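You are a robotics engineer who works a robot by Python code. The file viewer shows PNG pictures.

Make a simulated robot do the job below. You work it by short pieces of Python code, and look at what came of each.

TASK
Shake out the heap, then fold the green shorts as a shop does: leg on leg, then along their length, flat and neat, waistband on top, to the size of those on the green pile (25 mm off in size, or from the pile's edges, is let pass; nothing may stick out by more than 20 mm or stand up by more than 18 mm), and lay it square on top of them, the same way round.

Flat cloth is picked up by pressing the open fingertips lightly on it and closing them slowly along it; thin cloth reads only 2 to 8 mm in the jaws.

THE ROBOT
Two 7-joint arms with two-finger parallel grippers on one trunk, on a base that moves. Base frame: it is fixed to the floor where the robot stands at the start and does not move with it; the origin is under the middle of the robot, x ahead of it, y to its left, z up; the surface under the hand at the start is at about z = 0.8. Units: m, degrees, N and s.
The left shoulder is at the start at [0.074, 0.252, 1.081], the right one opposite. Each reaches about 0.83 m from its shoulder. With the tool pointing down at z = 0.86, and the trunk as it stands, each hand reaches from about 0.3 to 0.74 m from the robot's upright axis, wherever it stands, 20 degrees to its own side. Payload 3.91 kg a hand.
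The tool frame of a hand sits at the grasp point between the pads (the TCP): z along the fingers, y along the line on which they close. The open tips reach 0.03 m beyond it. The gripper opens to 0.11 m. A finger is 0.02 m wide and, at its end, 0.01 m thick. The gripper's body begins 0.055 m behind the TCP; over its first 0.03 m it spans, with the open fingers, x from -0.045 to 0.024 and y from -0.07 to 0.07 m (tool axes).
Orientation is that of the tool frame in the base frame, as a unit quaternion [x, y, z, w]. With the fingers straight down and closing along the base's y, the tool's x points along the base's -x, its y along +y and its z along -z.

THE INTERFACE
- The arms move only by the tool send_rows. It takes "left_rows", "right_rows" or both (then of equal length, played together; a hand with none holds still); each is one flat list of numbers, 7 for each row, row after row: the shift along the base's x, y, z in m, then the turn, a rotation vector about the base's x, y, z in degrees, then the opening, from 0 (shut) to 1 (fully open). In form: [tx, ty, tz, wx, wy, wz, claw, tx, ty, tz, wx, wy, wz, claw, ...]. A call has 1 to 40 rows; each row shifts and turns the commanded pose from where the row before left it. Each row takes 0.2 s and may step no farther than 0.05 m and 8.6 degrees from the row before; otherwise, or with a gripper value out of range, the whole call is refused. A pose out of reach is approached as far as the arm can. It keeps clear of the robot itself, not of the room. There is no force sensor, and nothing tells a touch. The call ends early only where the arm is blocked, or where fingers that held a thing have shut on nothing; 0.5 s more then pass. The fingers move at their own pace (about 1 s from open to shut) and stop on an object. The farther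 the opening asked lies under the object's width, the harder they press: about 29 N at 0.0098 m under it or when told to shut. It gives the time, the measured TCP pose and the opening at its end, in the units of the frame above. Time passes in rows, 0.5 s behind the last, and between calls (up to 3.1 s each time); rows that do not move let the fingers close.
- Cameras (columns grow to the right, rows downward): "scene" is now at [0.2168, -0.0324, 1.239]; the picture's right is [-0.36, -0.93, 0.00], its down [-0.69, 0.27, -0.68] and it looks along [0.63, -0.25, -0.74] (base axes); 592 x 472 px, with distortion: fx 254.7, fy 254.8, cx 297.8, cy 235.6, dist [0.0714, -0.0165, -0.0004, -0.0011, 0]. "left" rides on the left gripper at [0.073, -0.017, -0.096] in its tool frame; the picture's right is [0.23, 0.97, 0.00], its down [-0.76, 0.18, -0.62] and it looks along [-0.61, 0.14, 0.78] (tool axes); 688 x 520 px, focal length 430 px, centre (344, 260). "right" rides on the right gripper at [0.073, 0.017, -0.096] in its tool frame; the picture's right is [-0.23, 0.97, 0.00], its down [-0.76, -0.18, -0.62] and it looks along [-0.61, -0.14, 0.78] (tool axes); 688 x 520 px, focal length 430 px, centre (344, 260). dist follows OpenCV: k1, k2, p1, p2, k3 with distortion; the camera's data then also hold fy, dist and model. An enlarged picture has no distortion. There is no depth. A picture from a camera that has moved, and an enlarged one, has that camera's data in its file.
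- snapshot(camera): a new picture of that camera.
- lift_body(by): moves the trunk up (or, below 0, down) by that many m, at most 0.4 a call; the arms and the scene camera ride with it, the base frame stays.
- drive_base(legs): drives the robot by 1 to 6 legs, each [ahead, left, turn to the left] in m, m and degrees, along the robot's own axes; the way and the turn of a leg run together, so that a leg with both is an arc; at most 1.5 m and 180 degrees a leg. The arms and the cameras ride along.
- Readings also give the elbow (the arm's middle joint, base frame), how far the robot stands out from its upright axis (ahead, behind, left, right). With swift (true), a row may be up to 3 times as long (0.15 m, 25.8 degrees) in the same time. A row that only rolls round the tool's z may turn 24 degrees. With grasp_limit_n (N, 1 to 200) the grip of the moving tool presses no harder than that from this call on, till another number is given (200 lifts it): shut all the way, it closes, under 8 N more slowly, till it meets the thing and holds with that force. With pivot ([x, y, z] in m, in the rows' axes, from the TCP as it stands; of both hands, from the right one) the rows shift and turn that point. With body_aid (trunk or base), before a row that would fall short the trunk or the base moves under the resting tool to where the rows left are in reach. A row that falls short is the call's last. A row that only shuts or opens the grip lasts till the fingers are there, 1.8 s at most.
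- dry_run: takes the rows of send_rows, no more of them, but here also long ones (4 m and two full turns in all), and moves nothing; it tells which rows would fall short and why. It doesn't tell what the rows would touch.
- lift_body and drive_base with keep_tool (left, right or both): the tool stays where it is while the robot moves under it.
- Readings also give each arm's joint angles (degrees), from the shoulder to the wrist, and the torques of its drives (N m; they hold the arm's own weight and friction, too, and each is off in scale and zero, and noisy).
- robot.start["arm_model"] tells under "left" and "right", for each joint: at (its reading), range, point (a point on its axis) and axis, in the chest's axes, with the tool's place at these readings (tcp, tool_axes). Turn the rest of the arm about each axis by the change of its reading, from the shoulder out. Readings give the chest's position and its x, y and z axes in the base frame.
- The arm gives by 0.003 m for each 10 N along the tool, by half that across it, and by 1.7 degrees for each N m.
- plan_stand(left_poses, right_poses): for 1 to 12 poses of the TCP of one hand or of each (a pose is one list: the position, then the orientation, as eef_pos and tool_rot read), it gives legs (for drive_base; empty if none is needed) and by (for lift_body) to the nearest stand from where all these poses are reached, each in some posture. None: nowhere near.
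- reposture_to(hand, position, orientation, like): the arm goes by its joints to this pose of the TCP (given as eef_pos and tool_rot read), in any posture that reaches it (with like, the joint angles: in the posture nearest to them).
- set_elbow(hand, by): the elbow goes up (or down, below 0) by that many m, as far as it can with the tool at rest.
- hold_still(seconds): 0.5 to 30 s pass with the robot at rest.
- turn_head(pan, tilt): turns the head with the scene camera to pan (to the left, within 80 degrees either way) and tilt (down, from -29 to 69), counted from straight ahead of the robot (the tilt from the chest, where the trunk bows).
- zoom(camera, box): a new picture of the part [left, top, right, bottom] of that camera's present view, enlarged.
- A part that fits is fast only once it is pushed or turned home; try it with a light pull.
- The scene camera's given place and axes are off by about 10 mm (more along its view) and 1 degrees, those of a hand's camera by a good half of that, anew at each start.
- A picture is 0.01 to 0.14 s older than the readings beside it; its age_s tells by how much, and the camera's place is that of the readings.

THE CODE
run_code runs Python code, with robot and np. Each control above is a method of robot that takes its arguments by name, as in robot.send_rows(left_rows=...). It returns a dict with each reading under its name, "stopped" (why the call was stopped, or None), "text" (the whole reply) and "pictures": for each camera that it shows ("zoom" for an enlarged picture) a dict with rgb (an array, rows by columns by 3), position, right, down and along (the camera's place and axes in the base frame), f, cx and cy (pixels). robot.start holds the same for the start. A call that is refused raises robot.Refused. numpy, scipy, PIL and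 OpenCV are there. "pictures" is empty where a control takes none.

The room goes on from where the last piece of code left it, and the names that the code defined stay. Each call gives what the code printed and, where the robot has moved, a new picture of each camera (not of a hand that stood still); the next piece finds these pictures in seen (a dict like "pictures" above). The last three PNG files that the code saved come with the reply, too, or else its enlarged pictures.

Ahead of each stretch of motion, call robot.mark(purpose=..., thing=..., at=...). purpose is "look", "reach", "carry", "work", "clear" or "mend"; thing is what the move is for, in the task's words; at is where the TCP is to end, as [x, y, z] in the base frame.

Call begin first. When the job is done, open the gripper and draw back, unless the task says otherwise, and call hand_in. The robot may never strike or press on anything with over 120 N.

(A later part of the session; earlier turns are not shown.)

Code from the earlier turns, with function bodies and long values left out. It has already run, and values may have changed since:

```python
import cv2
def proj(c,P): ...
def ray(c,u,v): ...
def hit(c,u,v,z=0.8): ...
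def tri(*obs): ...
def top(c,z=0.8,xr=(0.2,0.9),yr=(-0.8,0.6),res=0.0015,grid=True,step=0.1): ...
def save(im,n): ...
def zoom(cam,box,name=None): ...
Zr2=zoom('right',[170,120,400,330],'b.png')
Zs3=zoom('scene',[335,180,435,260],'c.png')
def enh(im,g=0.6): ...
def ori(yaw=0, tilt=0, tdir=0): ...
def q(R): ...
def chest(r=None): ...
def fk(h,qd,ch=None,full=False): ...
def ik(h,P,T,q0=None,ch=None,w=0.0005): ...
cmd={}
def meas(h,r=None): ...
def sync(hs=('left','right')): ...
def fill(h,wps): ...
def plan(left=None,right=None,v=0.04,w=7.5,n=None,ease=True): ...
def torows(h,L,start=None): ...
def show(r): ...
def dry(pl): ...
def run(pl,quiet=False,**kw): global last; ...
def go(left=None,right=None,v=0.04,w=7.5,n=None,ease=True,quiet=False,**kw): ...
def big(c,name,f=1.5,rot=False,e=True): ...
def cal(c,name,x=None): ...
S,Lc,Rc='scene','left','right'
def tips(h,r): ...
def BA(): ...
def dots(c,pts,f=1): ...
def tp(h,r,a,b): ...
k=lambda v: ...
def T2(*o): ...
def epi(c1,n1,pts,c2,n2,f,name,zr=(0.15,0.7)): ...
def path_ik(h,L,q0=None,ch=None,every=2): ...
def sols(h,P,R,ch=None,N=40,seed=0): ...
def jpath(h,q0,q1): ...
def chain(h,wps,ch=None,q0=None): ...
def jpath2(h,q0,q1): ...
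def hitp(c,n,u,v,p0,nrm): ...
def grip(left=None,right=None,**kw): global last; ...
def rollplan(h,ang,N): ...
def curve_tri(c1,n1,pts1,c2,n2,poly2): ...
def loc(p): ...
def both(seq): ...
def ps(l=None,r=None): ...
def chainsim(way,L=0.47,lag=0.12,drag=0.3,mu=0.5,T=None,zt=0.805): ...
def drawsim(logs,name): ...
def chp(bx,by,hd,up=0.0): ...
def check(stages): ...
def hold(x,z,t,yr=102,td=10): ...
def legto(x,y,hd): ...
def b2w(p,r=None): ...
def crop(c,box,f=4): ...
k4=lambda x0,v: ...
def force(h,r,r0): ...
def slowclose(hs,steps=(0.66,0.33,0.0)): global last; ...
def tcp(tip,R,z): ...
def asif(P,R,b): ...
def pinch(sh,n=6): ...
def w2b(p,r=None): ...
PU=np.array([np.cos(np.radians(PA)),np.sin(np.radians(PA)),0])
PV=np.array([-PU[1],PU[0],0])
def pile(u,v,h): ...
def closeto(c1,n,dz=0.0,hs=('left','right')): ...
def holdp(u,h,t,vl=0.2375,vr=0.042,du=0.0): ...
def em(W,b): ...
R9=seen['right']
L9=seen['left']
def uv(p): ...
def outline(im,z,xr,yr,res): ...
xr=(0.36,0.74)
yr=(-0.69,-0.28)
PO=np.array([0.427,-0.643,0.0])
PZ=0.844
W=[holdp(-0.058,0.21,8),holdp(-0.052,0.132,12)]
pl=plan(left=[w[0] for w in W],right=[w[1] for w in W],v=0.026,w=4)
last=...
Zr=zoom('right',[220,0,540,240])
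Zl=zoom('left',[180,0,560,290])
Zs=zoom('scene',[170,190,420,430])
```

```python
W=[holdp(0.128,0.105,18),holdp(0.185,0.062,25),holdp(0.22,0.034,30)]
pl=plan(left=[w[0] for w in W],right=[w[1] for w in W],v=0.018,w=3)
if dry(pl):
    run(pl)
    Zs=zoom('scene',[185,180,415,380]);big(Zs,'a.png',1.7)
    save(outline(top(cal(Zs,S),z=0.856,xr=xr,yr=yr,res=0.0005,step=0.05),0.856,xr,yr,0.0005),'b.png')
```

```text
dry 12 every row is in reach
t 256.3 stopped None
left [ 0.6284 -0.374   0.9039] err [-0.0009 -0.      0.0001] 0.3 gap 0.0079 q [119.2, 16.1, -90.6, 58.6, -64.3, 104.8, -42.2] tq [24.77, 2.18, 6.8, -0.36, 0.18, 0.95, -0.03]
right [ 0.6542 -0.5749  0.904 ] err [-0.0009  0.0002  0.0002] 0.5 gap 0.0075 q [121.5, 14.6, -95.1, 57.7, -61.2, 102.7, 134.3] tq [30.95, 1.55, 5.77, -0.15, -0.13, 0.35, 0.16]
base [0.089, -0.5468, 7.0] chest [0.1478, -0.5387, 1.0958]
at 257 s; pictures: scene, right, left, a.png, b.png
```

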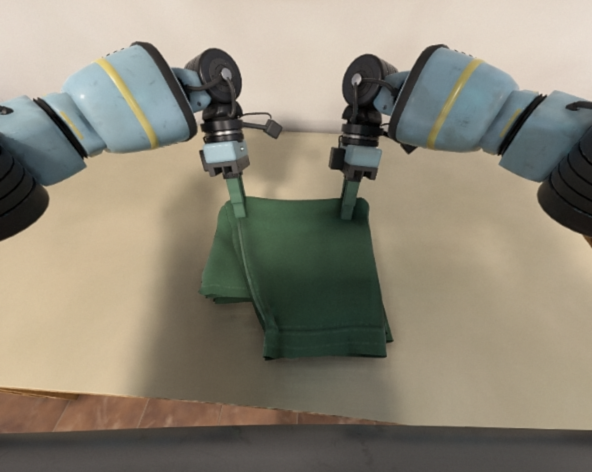

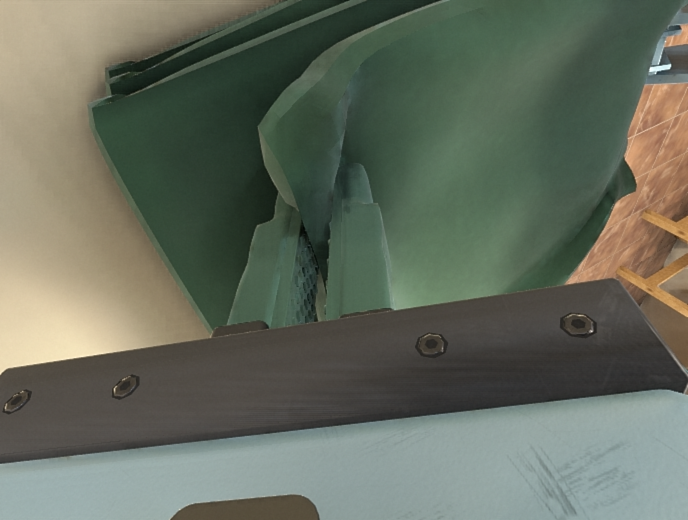

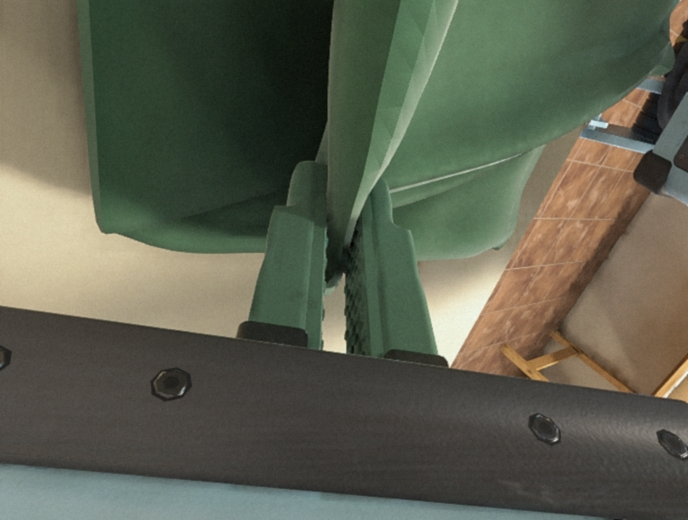

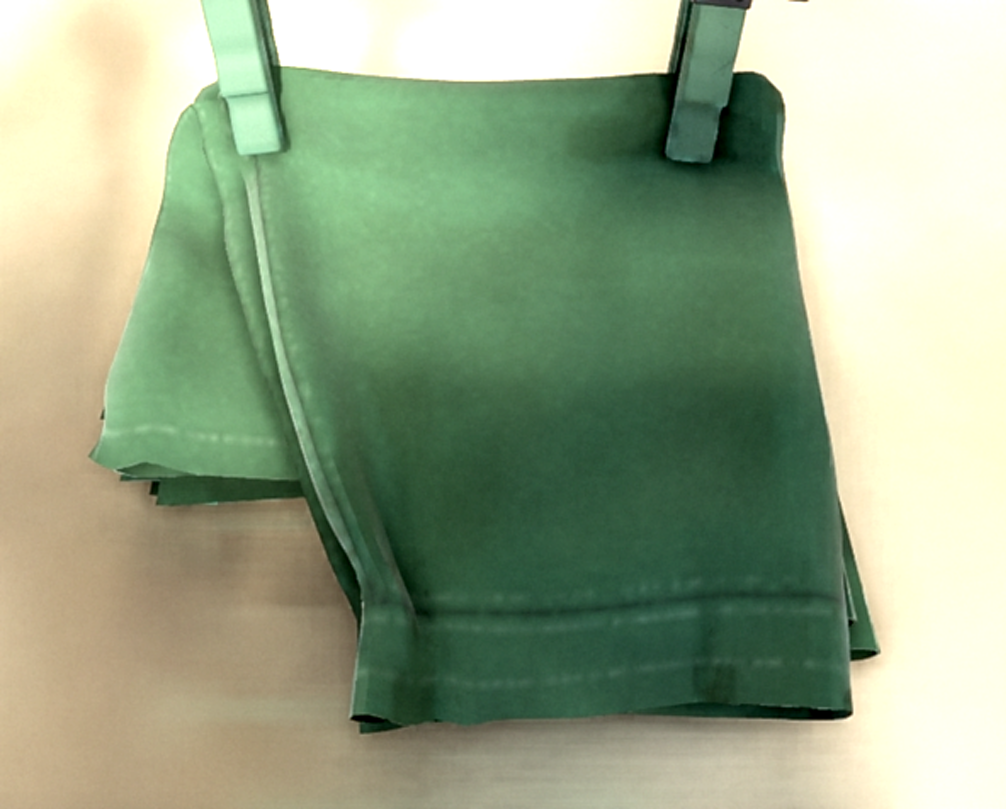

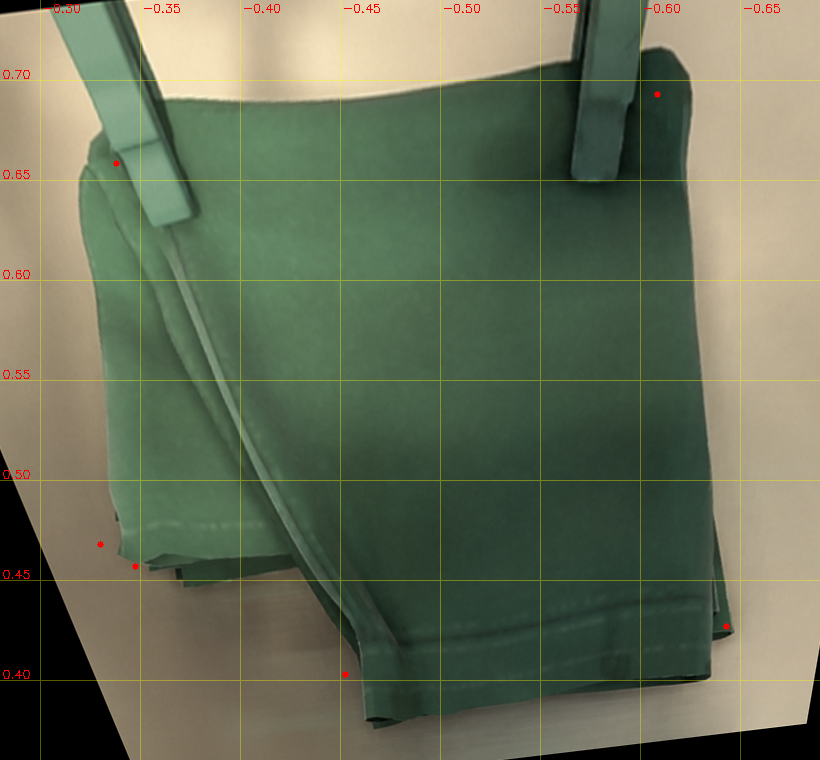

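```python
W=[holdp(0.236,0.025,33,vl=0.2365,vr=0.041)]
pl=plan(left=[w[0] for w in W],right=[w[1] for w in W],v=0.007,w=2)
if dry(pl):
    r0_=last;run(pl);print(force('left',last,r0_),force('right',last,r0_))
    Zs=zoom('scene',[185,180,415,380]);big(Zs,'a.png',1.7)
    save(outline(top(cal(Zs,S),z=0.856,xr=xr,yr=yr,res=0.0005,step=0.05),0.856,xr,yr,0.0005),'b.png')
```

```text
dry 4 every row is in reach
t 258.5 stopped None
left [ 0.646  -0.3728  0.8935] err [-0.0007 -0.0001 -0.0005] 0.4 gap 0.0079 q [118.1, 10.4, -91.4, 45.9, -64.7, 108.4, -48.7] tq [24.33, 1.31, 5.85, -1.07, 0.06, 0.89, 0.0]
right [ 0.6718 -0.5737  0.8946] err [-0.0006  0.0002  0.0006] 0.4 gap 0.0076 q [119.9, 8.7, -95.9, 44.0, -61.1, 107.4, 127.9] tq [31.53, 1.5, 4.55, -0.55, -0.2, 0.21, 0.11]
base [0.089, -0.5468, 7.0] chest [0.1476, -0.5389, 1.0958]
[-0.1 -0.1  1.7] [-0.9  0.3  0.8]
at 259 s; pictures: scene, right, left, a.png, b.png
```

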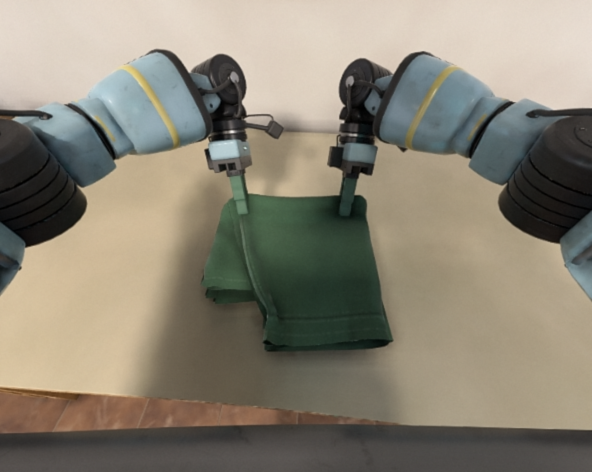

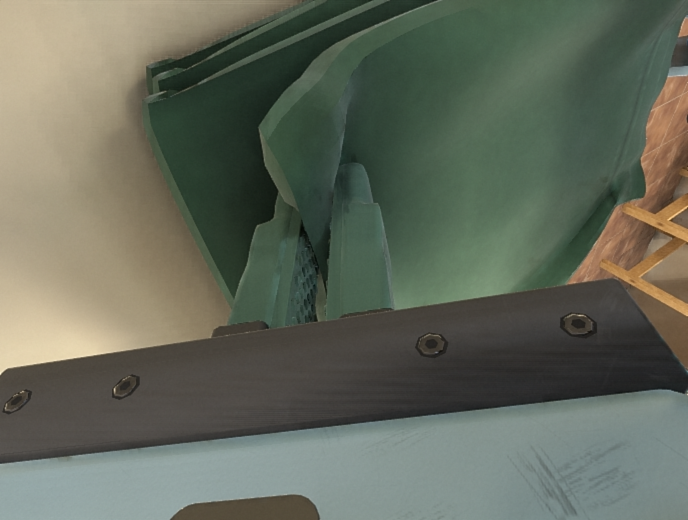

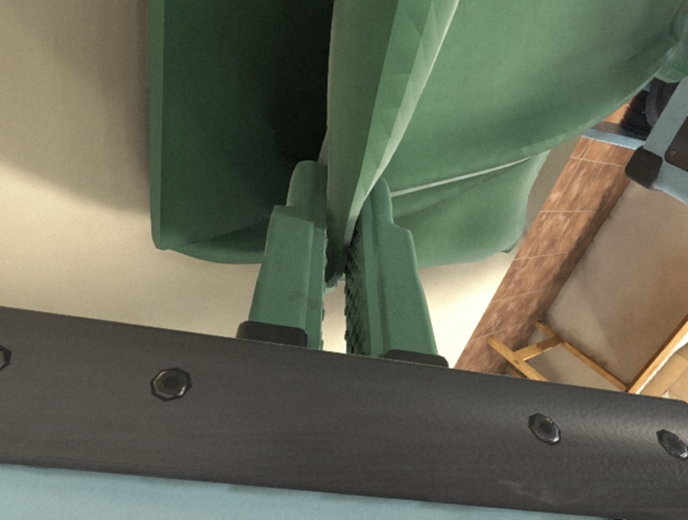

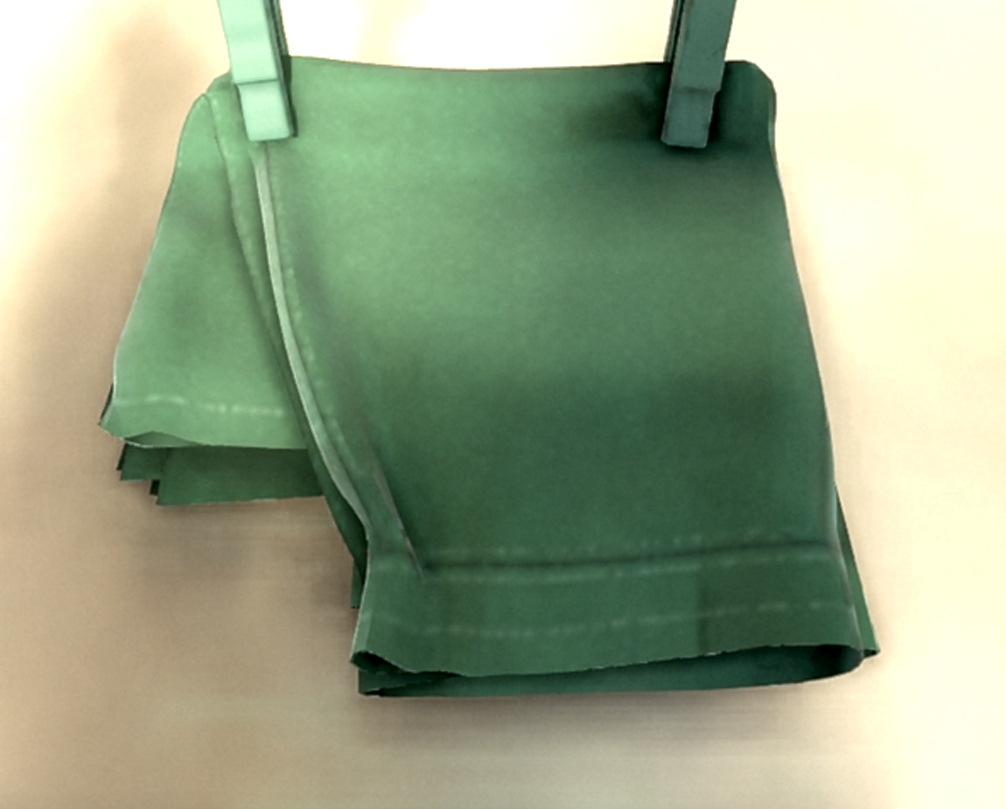

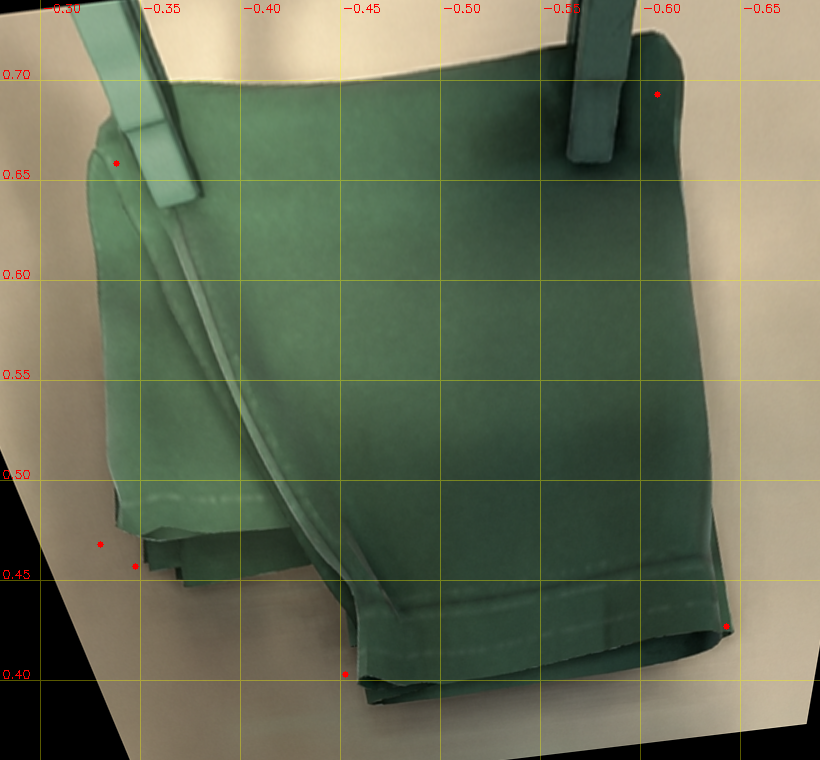

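```python
print(cmd)
xr=(0.36,0.74); yr=(-0.69,-0.28)
Zs=zoom('scene',[185,180,415,380]);big(Zs,'a.png',1.7);save(outline(top(cal(Zs,S),z=0.856,xr=xr,yr=yr,res=0.0005,step=0.05),0.856,xr,yr,0.0005),'b.png')
```

```text
{'left': (array([ 0.64665768, -0.37274262,  0.89397258]), array([[ 0.19195429, -0.83187268, -0.5207124 ],
       [-0.97606712, -0.10656535, -0.18957003],
       [ 0.10220823,  0.54463904, -0.83241924]]), 0.0), 'right': (array([ 0.67242793, -0.57391087,  0.89397258]), array([[ 0.08927591, -0.82926216, -0.55168296],
       [-0.98861095, -0.14115336,  0.05219302],
       [-0.1211536 ,  0.54074024, -0.83241924]]), 0.0)}
at 259 s; pictures: a.png, b.png
```

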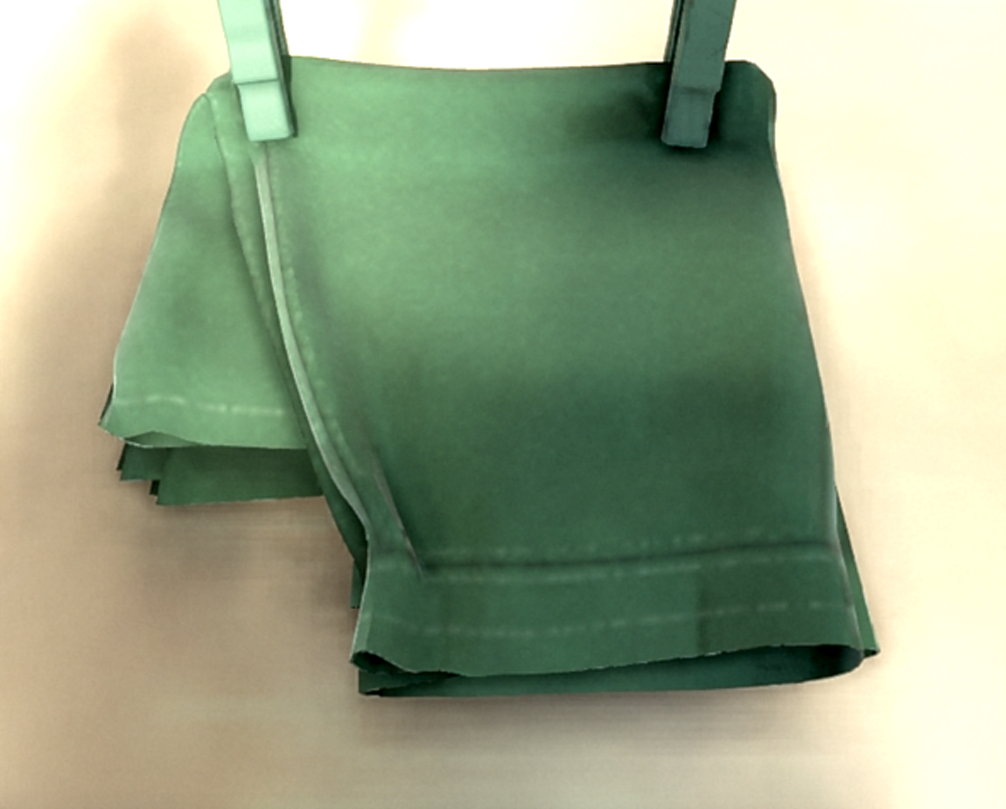

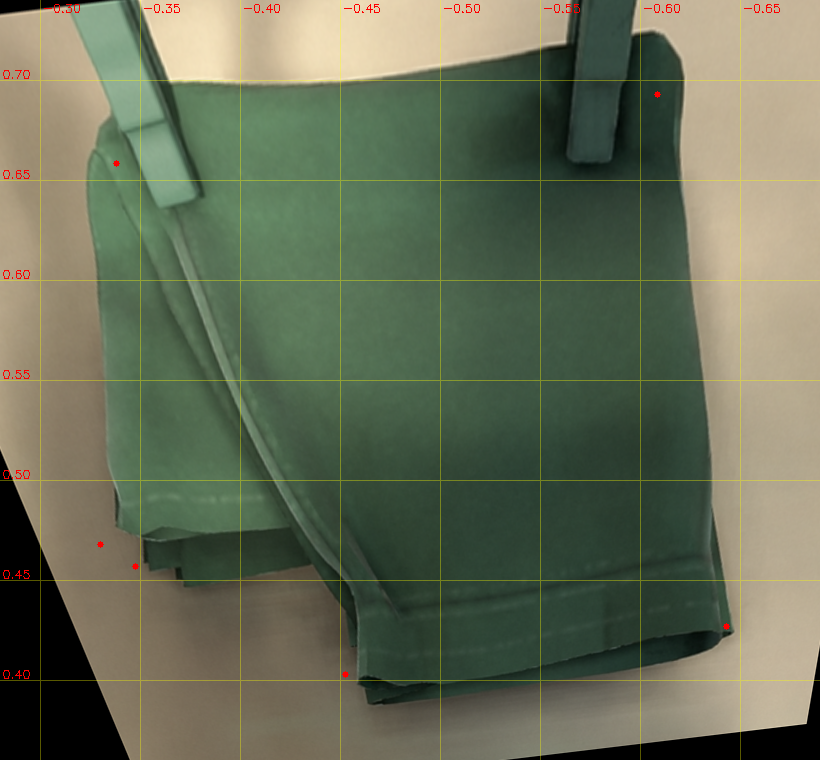

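```python
def hp(u,h,t,c,vl=0.2365,vr=0.041):
    a=holdp(u,h,t,vl=vl,vr=vr); return [(x[0],x[1],c) for x in a]
W=[hp(0.262,0.043,30,0.27),hp(0.283,0.075,24,0.27),hp(0.285,0.13,14,0.27,vl=0.255,vr=0.025)]
c0=dict(cmd)
for h in cmd: cmd[h]=(cmd[h][0],cmd[h][1],0.27)
pl=plan(left=[w[0] for w in W],right=[w[1] for w in W],v=[0.012,0.018,0.03],w=5)
print(len(pl['left']));print(dry(pl))
cmd.update(c0)
for h in ('left','right'): print(last[h+'_joint angles'], W[-1][0 if h=='left' else 1][0])
```

```text
8
dry 8 every row is in reach
True
[118.1, 10.4, -91.4, 45.9, -64.7, 108.4, -48.7] [ 0.68396905 -0.34931174  1.0028919 ]
[119.9, 8.7, -95.9, 44.0, -61.1, 107.4, 127.9] [ 0.71412303 -0.58470035  1.0028919 ]
at 259 s; pictures: scene
```

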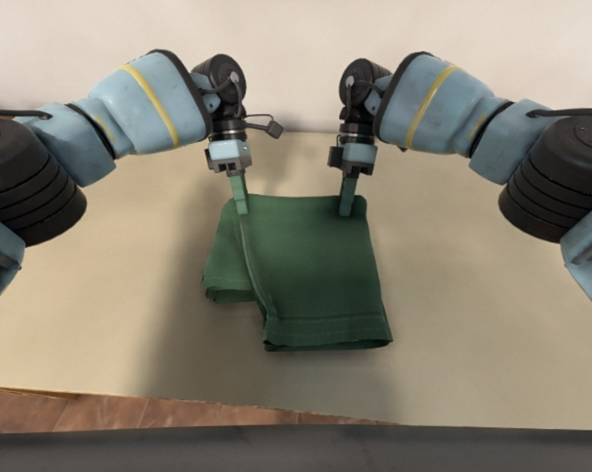

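```python
c=cal(seen['scene'],S)
wall=hit(c,300,132,0.8);print(wall,uv(wall))
assert uv(wall)[0]>0.52
robot.mark(purpose='clear',thing='green shorts',at=[float(x) for x in W[-1][1][0]])
grip(left=0.27,right=0.27)
r=go(left=[w[0] for w in W],right=[w[1] for w in W],v=[0.010,0.016,0.03],w=5)
Zs=zoom('scene',[185,180,415,380]);big(Zs,'a.png',1.7);save(outline(top(cal(Zs,S),z=0.856,xr=xr,yr=yr,res=0.0005,step=0.05),0.856,xr,yr,0.0005),'b.png')
```

```text
[ 1.04321344 -0.44108028  0.8       ] [0.6369 0.122  0.8   ]
t 259.2 stopped None
left [ 0.6457 -0.3726  0.8936] err [-0.001   0.0001 -0.0004] 0.2 gap 0.0299 q [118.1, 10.5, -91.3, 46.0, -64.6, 108.5, -48.3] tq [24.79, 1.25, 6.07, -0.31, 0.26, 0.89, 0.05]
right [ 0.6721 -0.5749  0.8936] err [-0.0003 -0.001  -0.0004] 0.4 gap 0.0296 q [119.8, 8.9, -95.9, 44.3, -61.1, 107.3, 127.9] tq [31.81, -0.3, 4.9, 0.38, 0.14, 0.51, 0.15]
base [0.089, -0.5468, 7.0] chest [0.1478, -0.5388, 1.0958]
t 261.7 stopped None
left [ 0.6829 -0.3497  1.0021] err [-0.0011 -0.0004 -0.0008] 0.1 gap 0.0299 q [131.0, 15.2, -91.2, 52.8, -68.4, 103.3, -48.3] tq [24.37, 1.62, 6.66, -1.22, 0.18, 0.53, -0.03]
right [ 0.7141 -0.5849  1.0031] err [-0.     -0.0002  0.0002] 0.2 gap 0.0296 q [132.3, 13.0, -94.3, 50.3, -66.0, 102.6, 128.3] tq [30.82, 0.03, 5.51, -1.14, -0.01, 0.27, 0.13]
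base [0.089, -0.5468, 7.0] chest [0.1477, -0.5389, 1.0963]
at 262 s; pictures: scene, right, left, a.png, b.png
```

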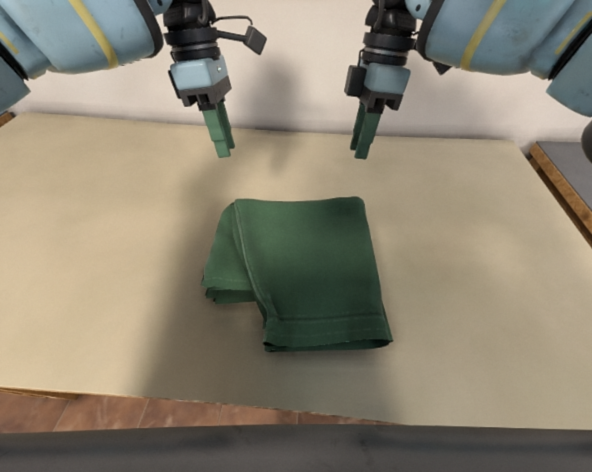

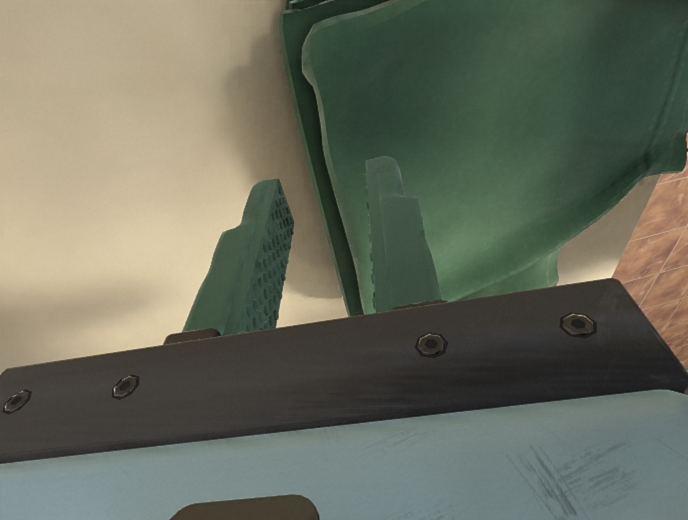

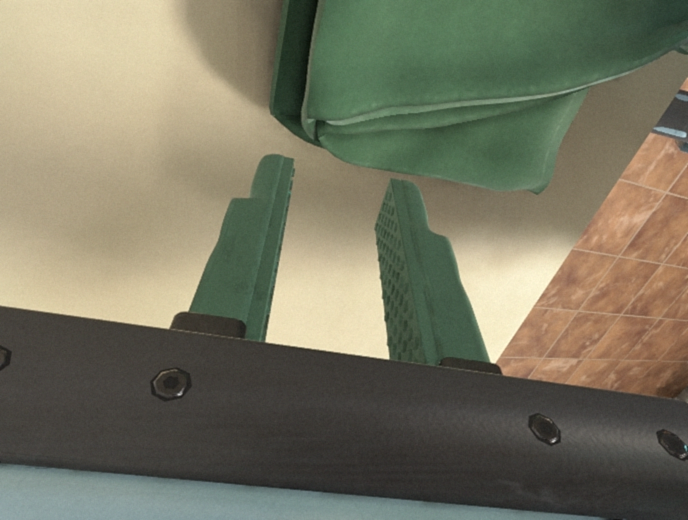

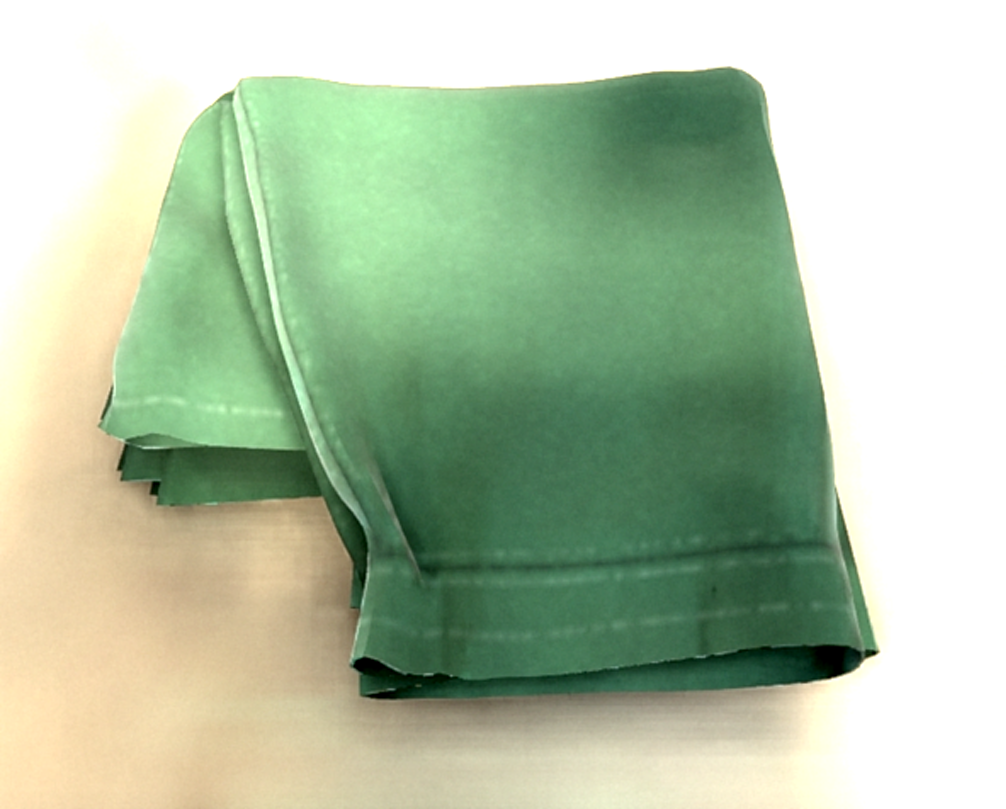

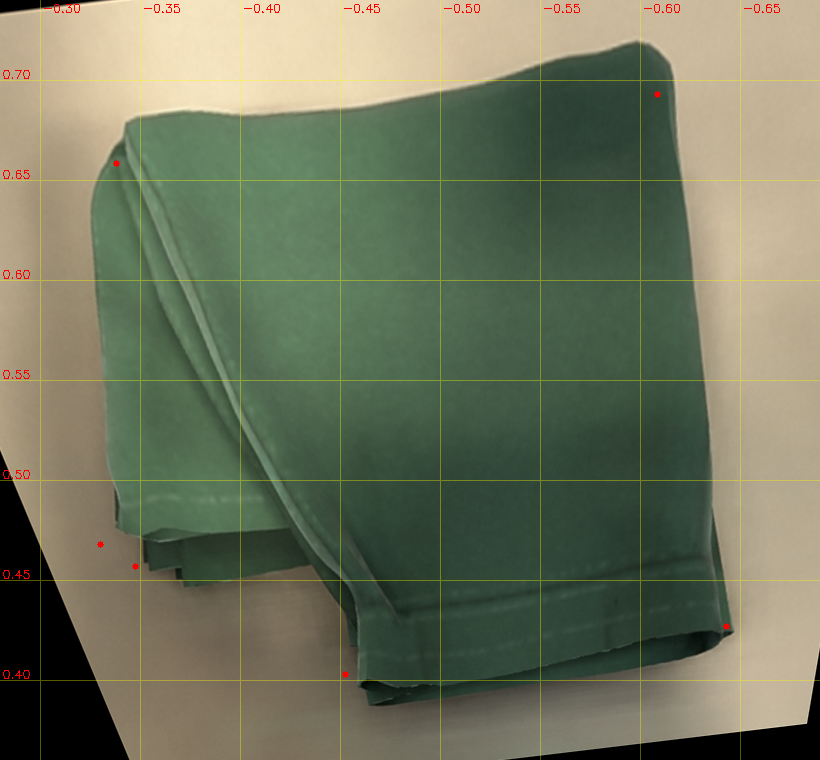

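```python
ZR=zoom('right',[250,0,450,151]);big(ZR,'a.png',1.4)
ZL=zoom('left',[240,20,440,171]);big(ZL,'b.png',1.4)
ZS=zoom('scene',[215,180,375,308]);big(ZS,'c.png',1.6)
for z in (ZR,ZL,ZS): print(z['rgb'].shape)
```

```text
(520, 688, 3)
(520, 688, 3)
(476, 592, 3)
at 262 s; pictures: a.png, b.png, c.png
```

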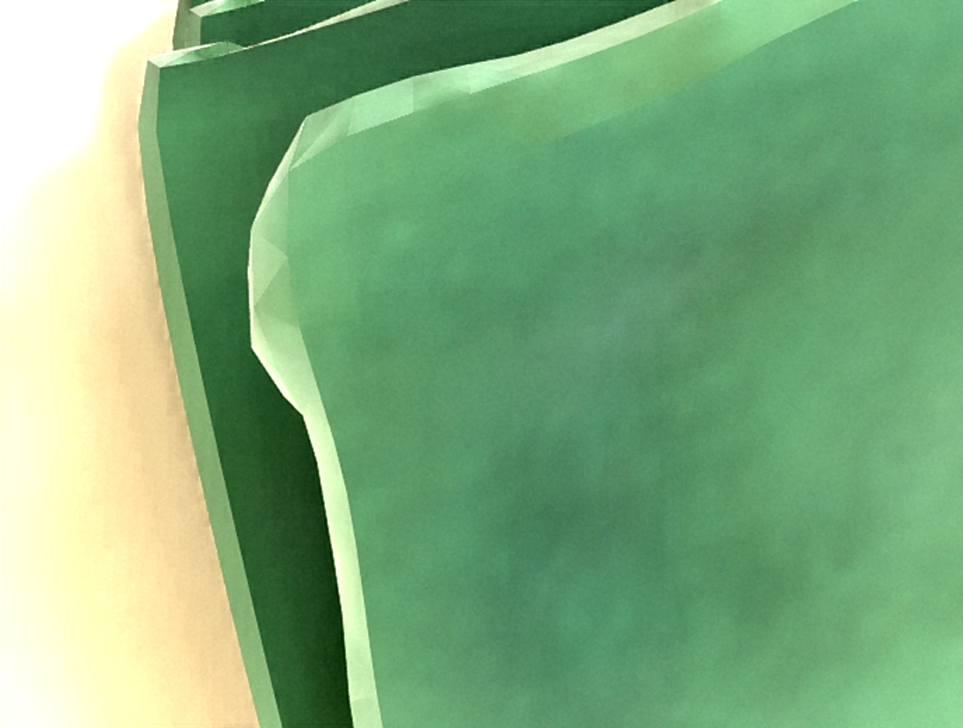

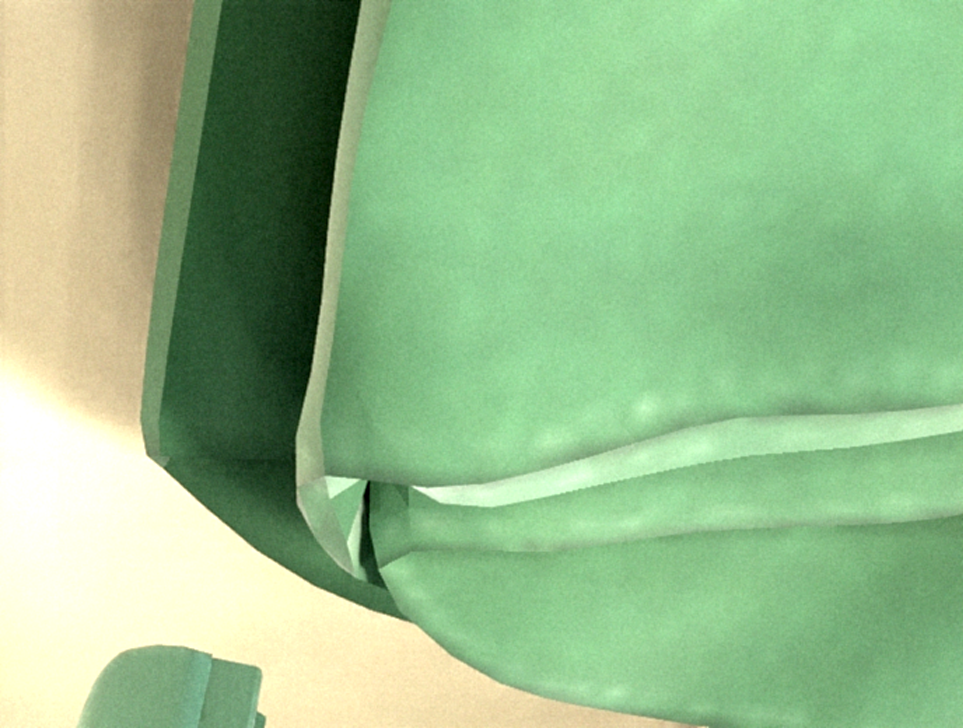

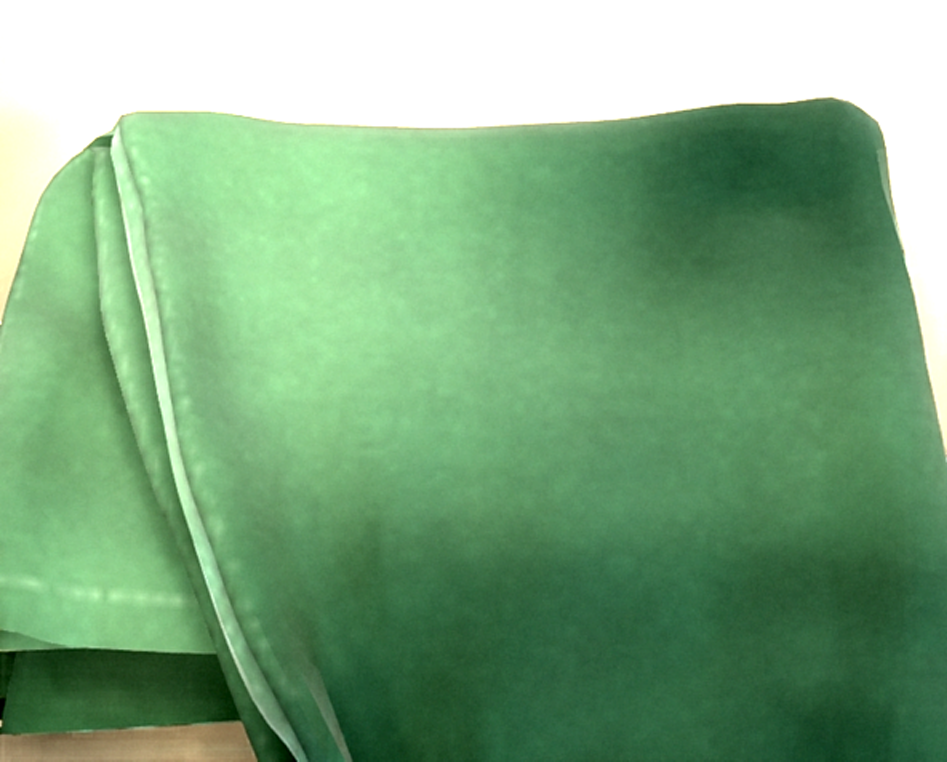

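```python
def TT(nm,*o):
    p,e=T2(*o);print(nm,uv(p),'h',round(p[2]-PZ,4),e);return p
TT('left corner',(Lc,ZL,326/1.4,477/1.4),(S,ZS,121/1.6,120/1.6))
TT('left corner 2nd',(Lc,ZL,382/1.4,568/1.4),(S,ZS,92/1.6,150/1.6))
TT('right corner',(Rc,ZR,305/1.4,117/1.4),(S,ZS,880/1.6,125/1.6))
TT('right bump',(Rc,ZR,255/1.4,235/1.4),(S,ZS,835/1.6,98/1.6))
TT('right bump2',(Rc,ZR,252/1.4,345/1.4),(S,ZS,740/1.6,104/1.6))
print('pile corners',uv(hit(cal(ZL,Lc),147/1.4,453/1.4,PZ)),uv(hit(cal(ZR,Rc),148/1.4,60/1.4,PZ)))
# edge by intersecting planes
def edge(cs,pts_s,ch,pts_h):
    out=[]
    H=np.array([ray(ch,*p) for p in pts_h])
    for p in pts_s:
        zs=np.arange(0.84,0.92,0.0005);best=None
        for z in zs:
            X=hit(cs,*p,z)
            Y=np.array([hit(ch,*g,z) for g in pts_h])
            d=1e9
            for a,b in zip(Y[:-1],Y[1:]):
                t=np.clip((X-a)@(b-a)/((b-a)@(b-a)),0,1);d=min(d,np.linalg.norm(a+t*(b-a)-X))
            if best is None or d<best[0]:best=(d,X)
        print(p,uv(best[1]),'h',round(best[1][2]-PZ,4),round(best[0],4))
cs=cal(ZS,S)
edge(cs,[(x/1.6,y/1.6) for x,y in [(140,113),(200,113),(290,122),(350,126)]],cal(ZL,Lc),[(x/1.4,y/1.4) for x,y in [(300,500),(297,440),(315,350),(333,190),(358,0)]])
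edge(cs,[(x/1.6,y/1.6) for x,y in [(835,98),(740,104),(650,116),(550,125),(450,128)]],cal(ZR,Rc),[(x/1.4,y/1.4) for x,y in [(305,117),(252,235),(252,345),(303,415),(325,500),(345,630),(353,727)]])
```

```text
left corner [0.2722 0.26   0.8685] h 0.0245 [0.0011 0.0011]
left corner 2nd [0.2626 0.2701 0.8637] h 0.0197 [0.0007 0.0007]
right corner [ 0.2633 -0.0018  0.8738] h 0.0298 [0.0001 0.0001]
right bump [0.2727 0.0098 0.8754] h 0.0314 [0.0031 0.0031]
right bump2 [0.2782 0.0333 0.8612] h 0.0172 [0.0113 0.0113]
pile corners [0.2883 0.2657 0.844 ] [ 0.275  -0.0032  0.844 ]
(87.5, 70.625) [0.2763 0.2551 0.868 ] h 0.024 0.0002
(125.0, 70.625) [0.2767 0.2342 0.8675] h 0.0235 0.0002
(181.25, 76.25) [0.2771 0.2031 0.8625] h 0.0185 0.0096
(218.75, 78.75) [0.2775 0.182  0.86  ] h 0.016 0.0308
(521.875, 61.25) [0.2733 0.0127 0.877 ] h 0.033 0.0001
(462.5, 65.0) [0.2715 0.0458 0.876 ] h 0.032 0.0002
(406.25, 72.5) [0.2769 0.0756 0.865 ] h 0.021 0.0067
(343.75, 78.125) [0.2896 0.11   0.848 ] h 0.004 0.035
(281.25, 80.0) [0.2962 0.1469 0.84  ] h -0.004 0.0673
at 262 s; pictures: none, as the robot has not moved
```

```python
def pp(ul,ur,h,t,c=0.0,vl=0.243,vr=0.022,hr=None):
    a=holdp(ul,h,t,vl=vl,vr=vr)[0];b=holdp(ur,h if hr is None else hr,t,vl=vl,vr=vr)[1]
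    return [(a[0],a[1],c),(b[0],b[1],c)]
Wp=[pp(0.258,0.254,0.06,4),pp(0.259,0.255,0.035,4),pp(0.262,0.258,0.013,4)]
pl=plan(left=[w[0] for w in Wp],right=[w[1] for w in Wp],v=[0.022,0.012,0.006],w=5)
print(len(pl['left']))
if dry(pl):
    ref=last
    robot.mark(purpose='work',thing='green shorts: press the fold flat',at=[float(x) for x in Wp[-1][1][0]])
    r=run(pl)
    print(force('left',r,ref),force('right',r,ref))
    r_p1=r
```

```text
11
dry 11 every row is in reach
t 264.3 stopped None
left [ 0.6571 -0.3653  0.8879] err [-0.0005 -0.0005  0.0012] 0.2 gap 0.0 q [122.5, 24.4, -94.4, 77.6, -80.0, 83.5, -37.0] tq [20.43, 1.05, 7.05, -1.04, -0.05, 0.27, -0.08]
right [ 0.683  -0.5924  0.8912] err [ 0.0004 -0.0006  0.0045] 0.4 gap 0.0 q [126.1, 25.1, -99.6, 78.9, -76.8, 80.8, 139.8] tq [23.24, -1.15, 5.08, 0.09, -0.07, -0.35, 0.07]
base [0.089, -0.5468, 7.0] chest [0.1473, -0.539, 1.0954]
[-1.4  1.7  4.4] [-0.5 -4.7 10.1]
at 264 s; pictures: scene, right, left
```

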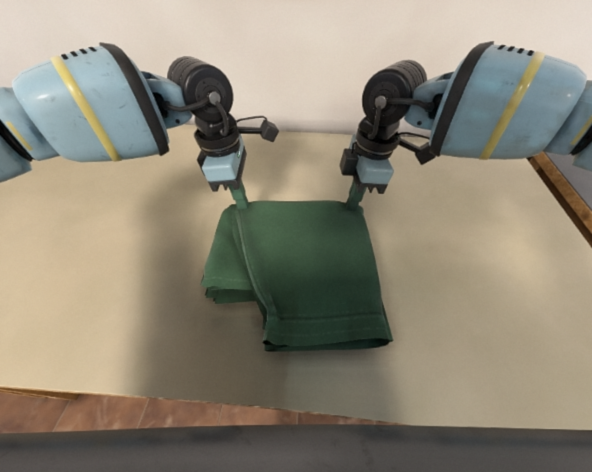

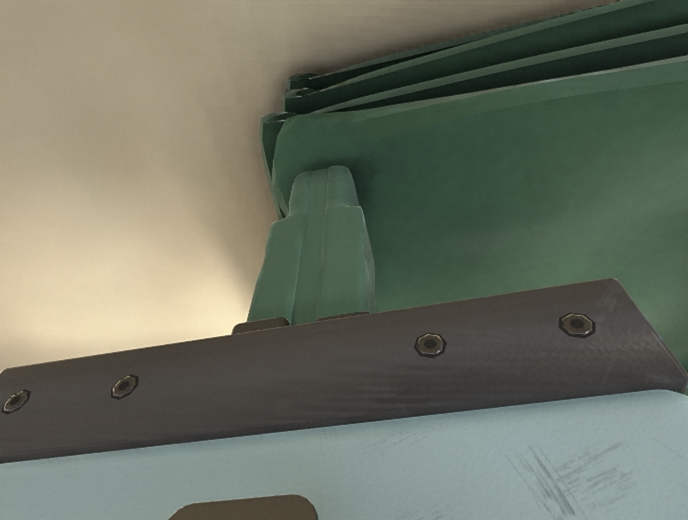

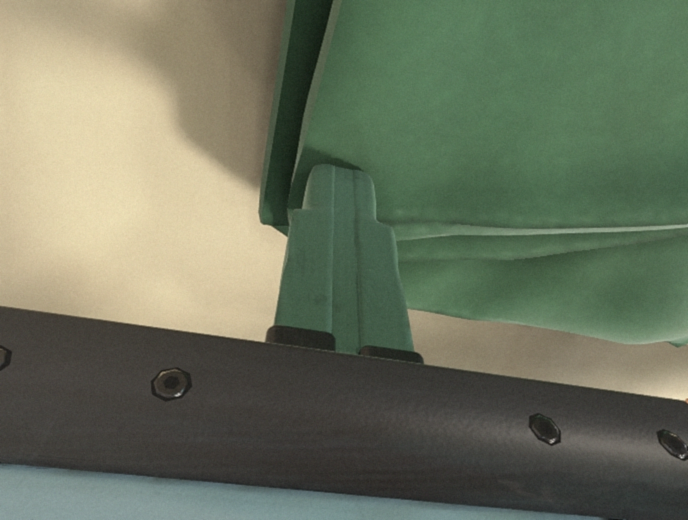

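```python
PR=zoom('right',[240,30,480,211]);big(PR,'a.png',1.4)
PL=zoom('left',[230,60,470,241]);big(PL,'b.png',1.4)
PS=zoom('scene',[215,180,375,308]);big(PS,'c.png',1.6)
```

```text
at 269 s; pictures: a.png, b.png, c.png
```

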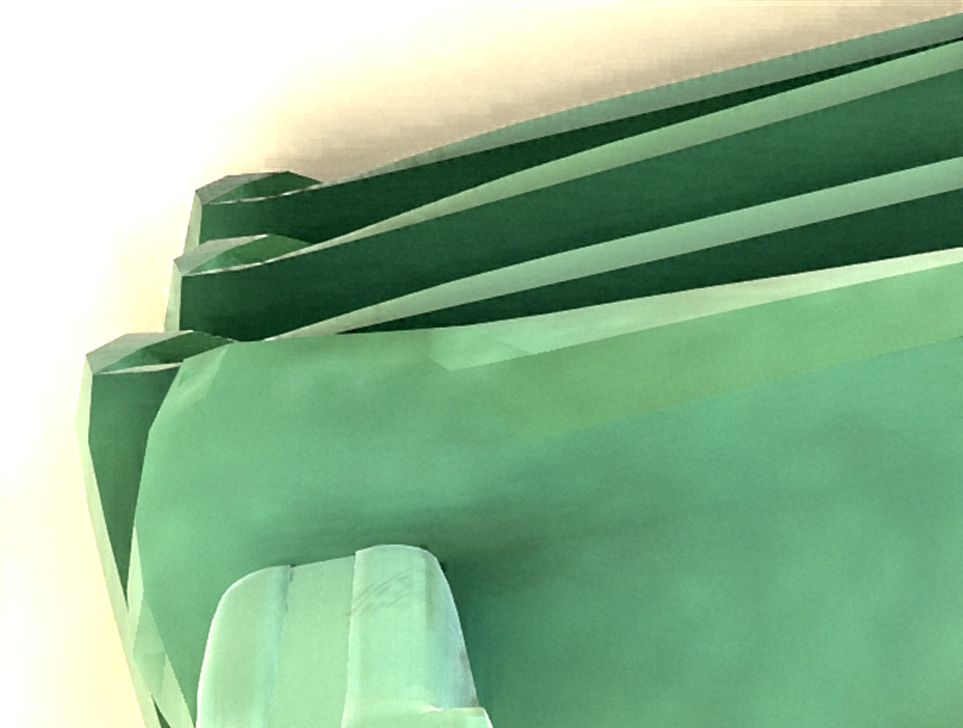

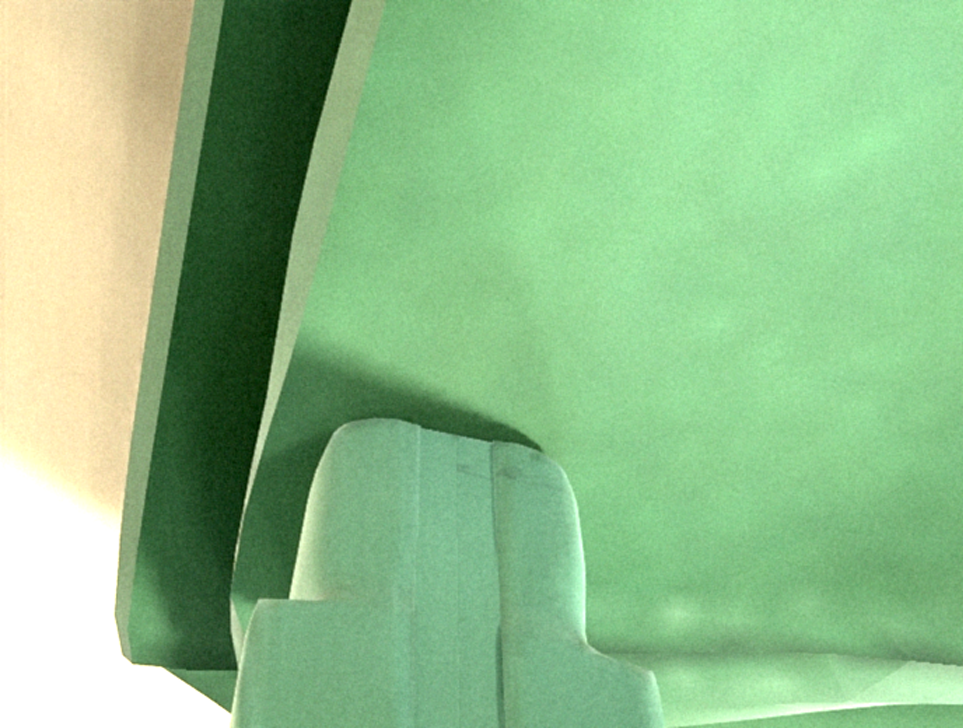

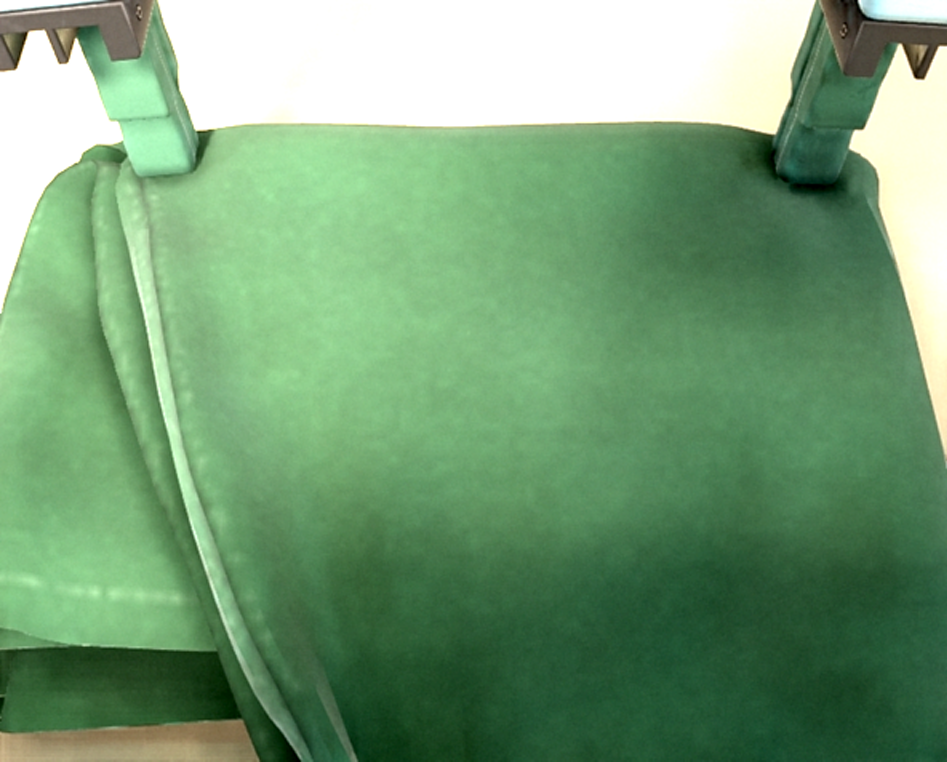

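```python
Wu=[pp(0.262,0.258,0.035,4),pp(0.262,0.258,0.065,4,vl=0.235,vr=0.028)]
robot.mark(purpose='clear',thing='green shorts',at=[float(x) for x in Wu[-1][1][0]])
r=go(left=[w[0] for w in Wu],right=[w[1] for w in Wu],v=[0.012,0.02],w=5)
r_free=r
UR=zoom('right',[240,0,480,181]);big(UR,'a.png',1.4)
UL=zoom('left',[230,60,470,241]);big(UL,'b.png',1.4)
US=zoom('scene',[215,180,375,308]);big(US,'c.png',1.6)
fullR=robot.snapshot(camera='right')['pictures']['right'];fullL=robot.snapshot(camera='left')['pictures']['left']
```

```text
t 270.6 stopped None
left [ 0.6579 -0.3725  0.938 ] err [-0.0007  0.0002 -0.0007] 0.2 gap 0.0 q [127.3, 23.2, -93.5, 76.7, -76.4, 87.2, -36.2] tq [23.62, 0.74, 8.27, -1.41, 0.07, 0.36, 0.04]
right [ 0.682  -0.5865  0.9385] err [ 0.0001 -0.0007 -0.0002] 0.3 gap 0.0 q [129.8, 24.3, -97.4, 78.0, -73.9, 85.2, 140.4] tq [29.24, -0.39, 6.95, -0.92, -0.13, -0.1, 0.08]
base [0.089, -0.5468, 7.0] chest [0.1477, -0.5388, 1.0965]
at 271 s; pictures: scene, right, left, a.png, b.png, c.png
```

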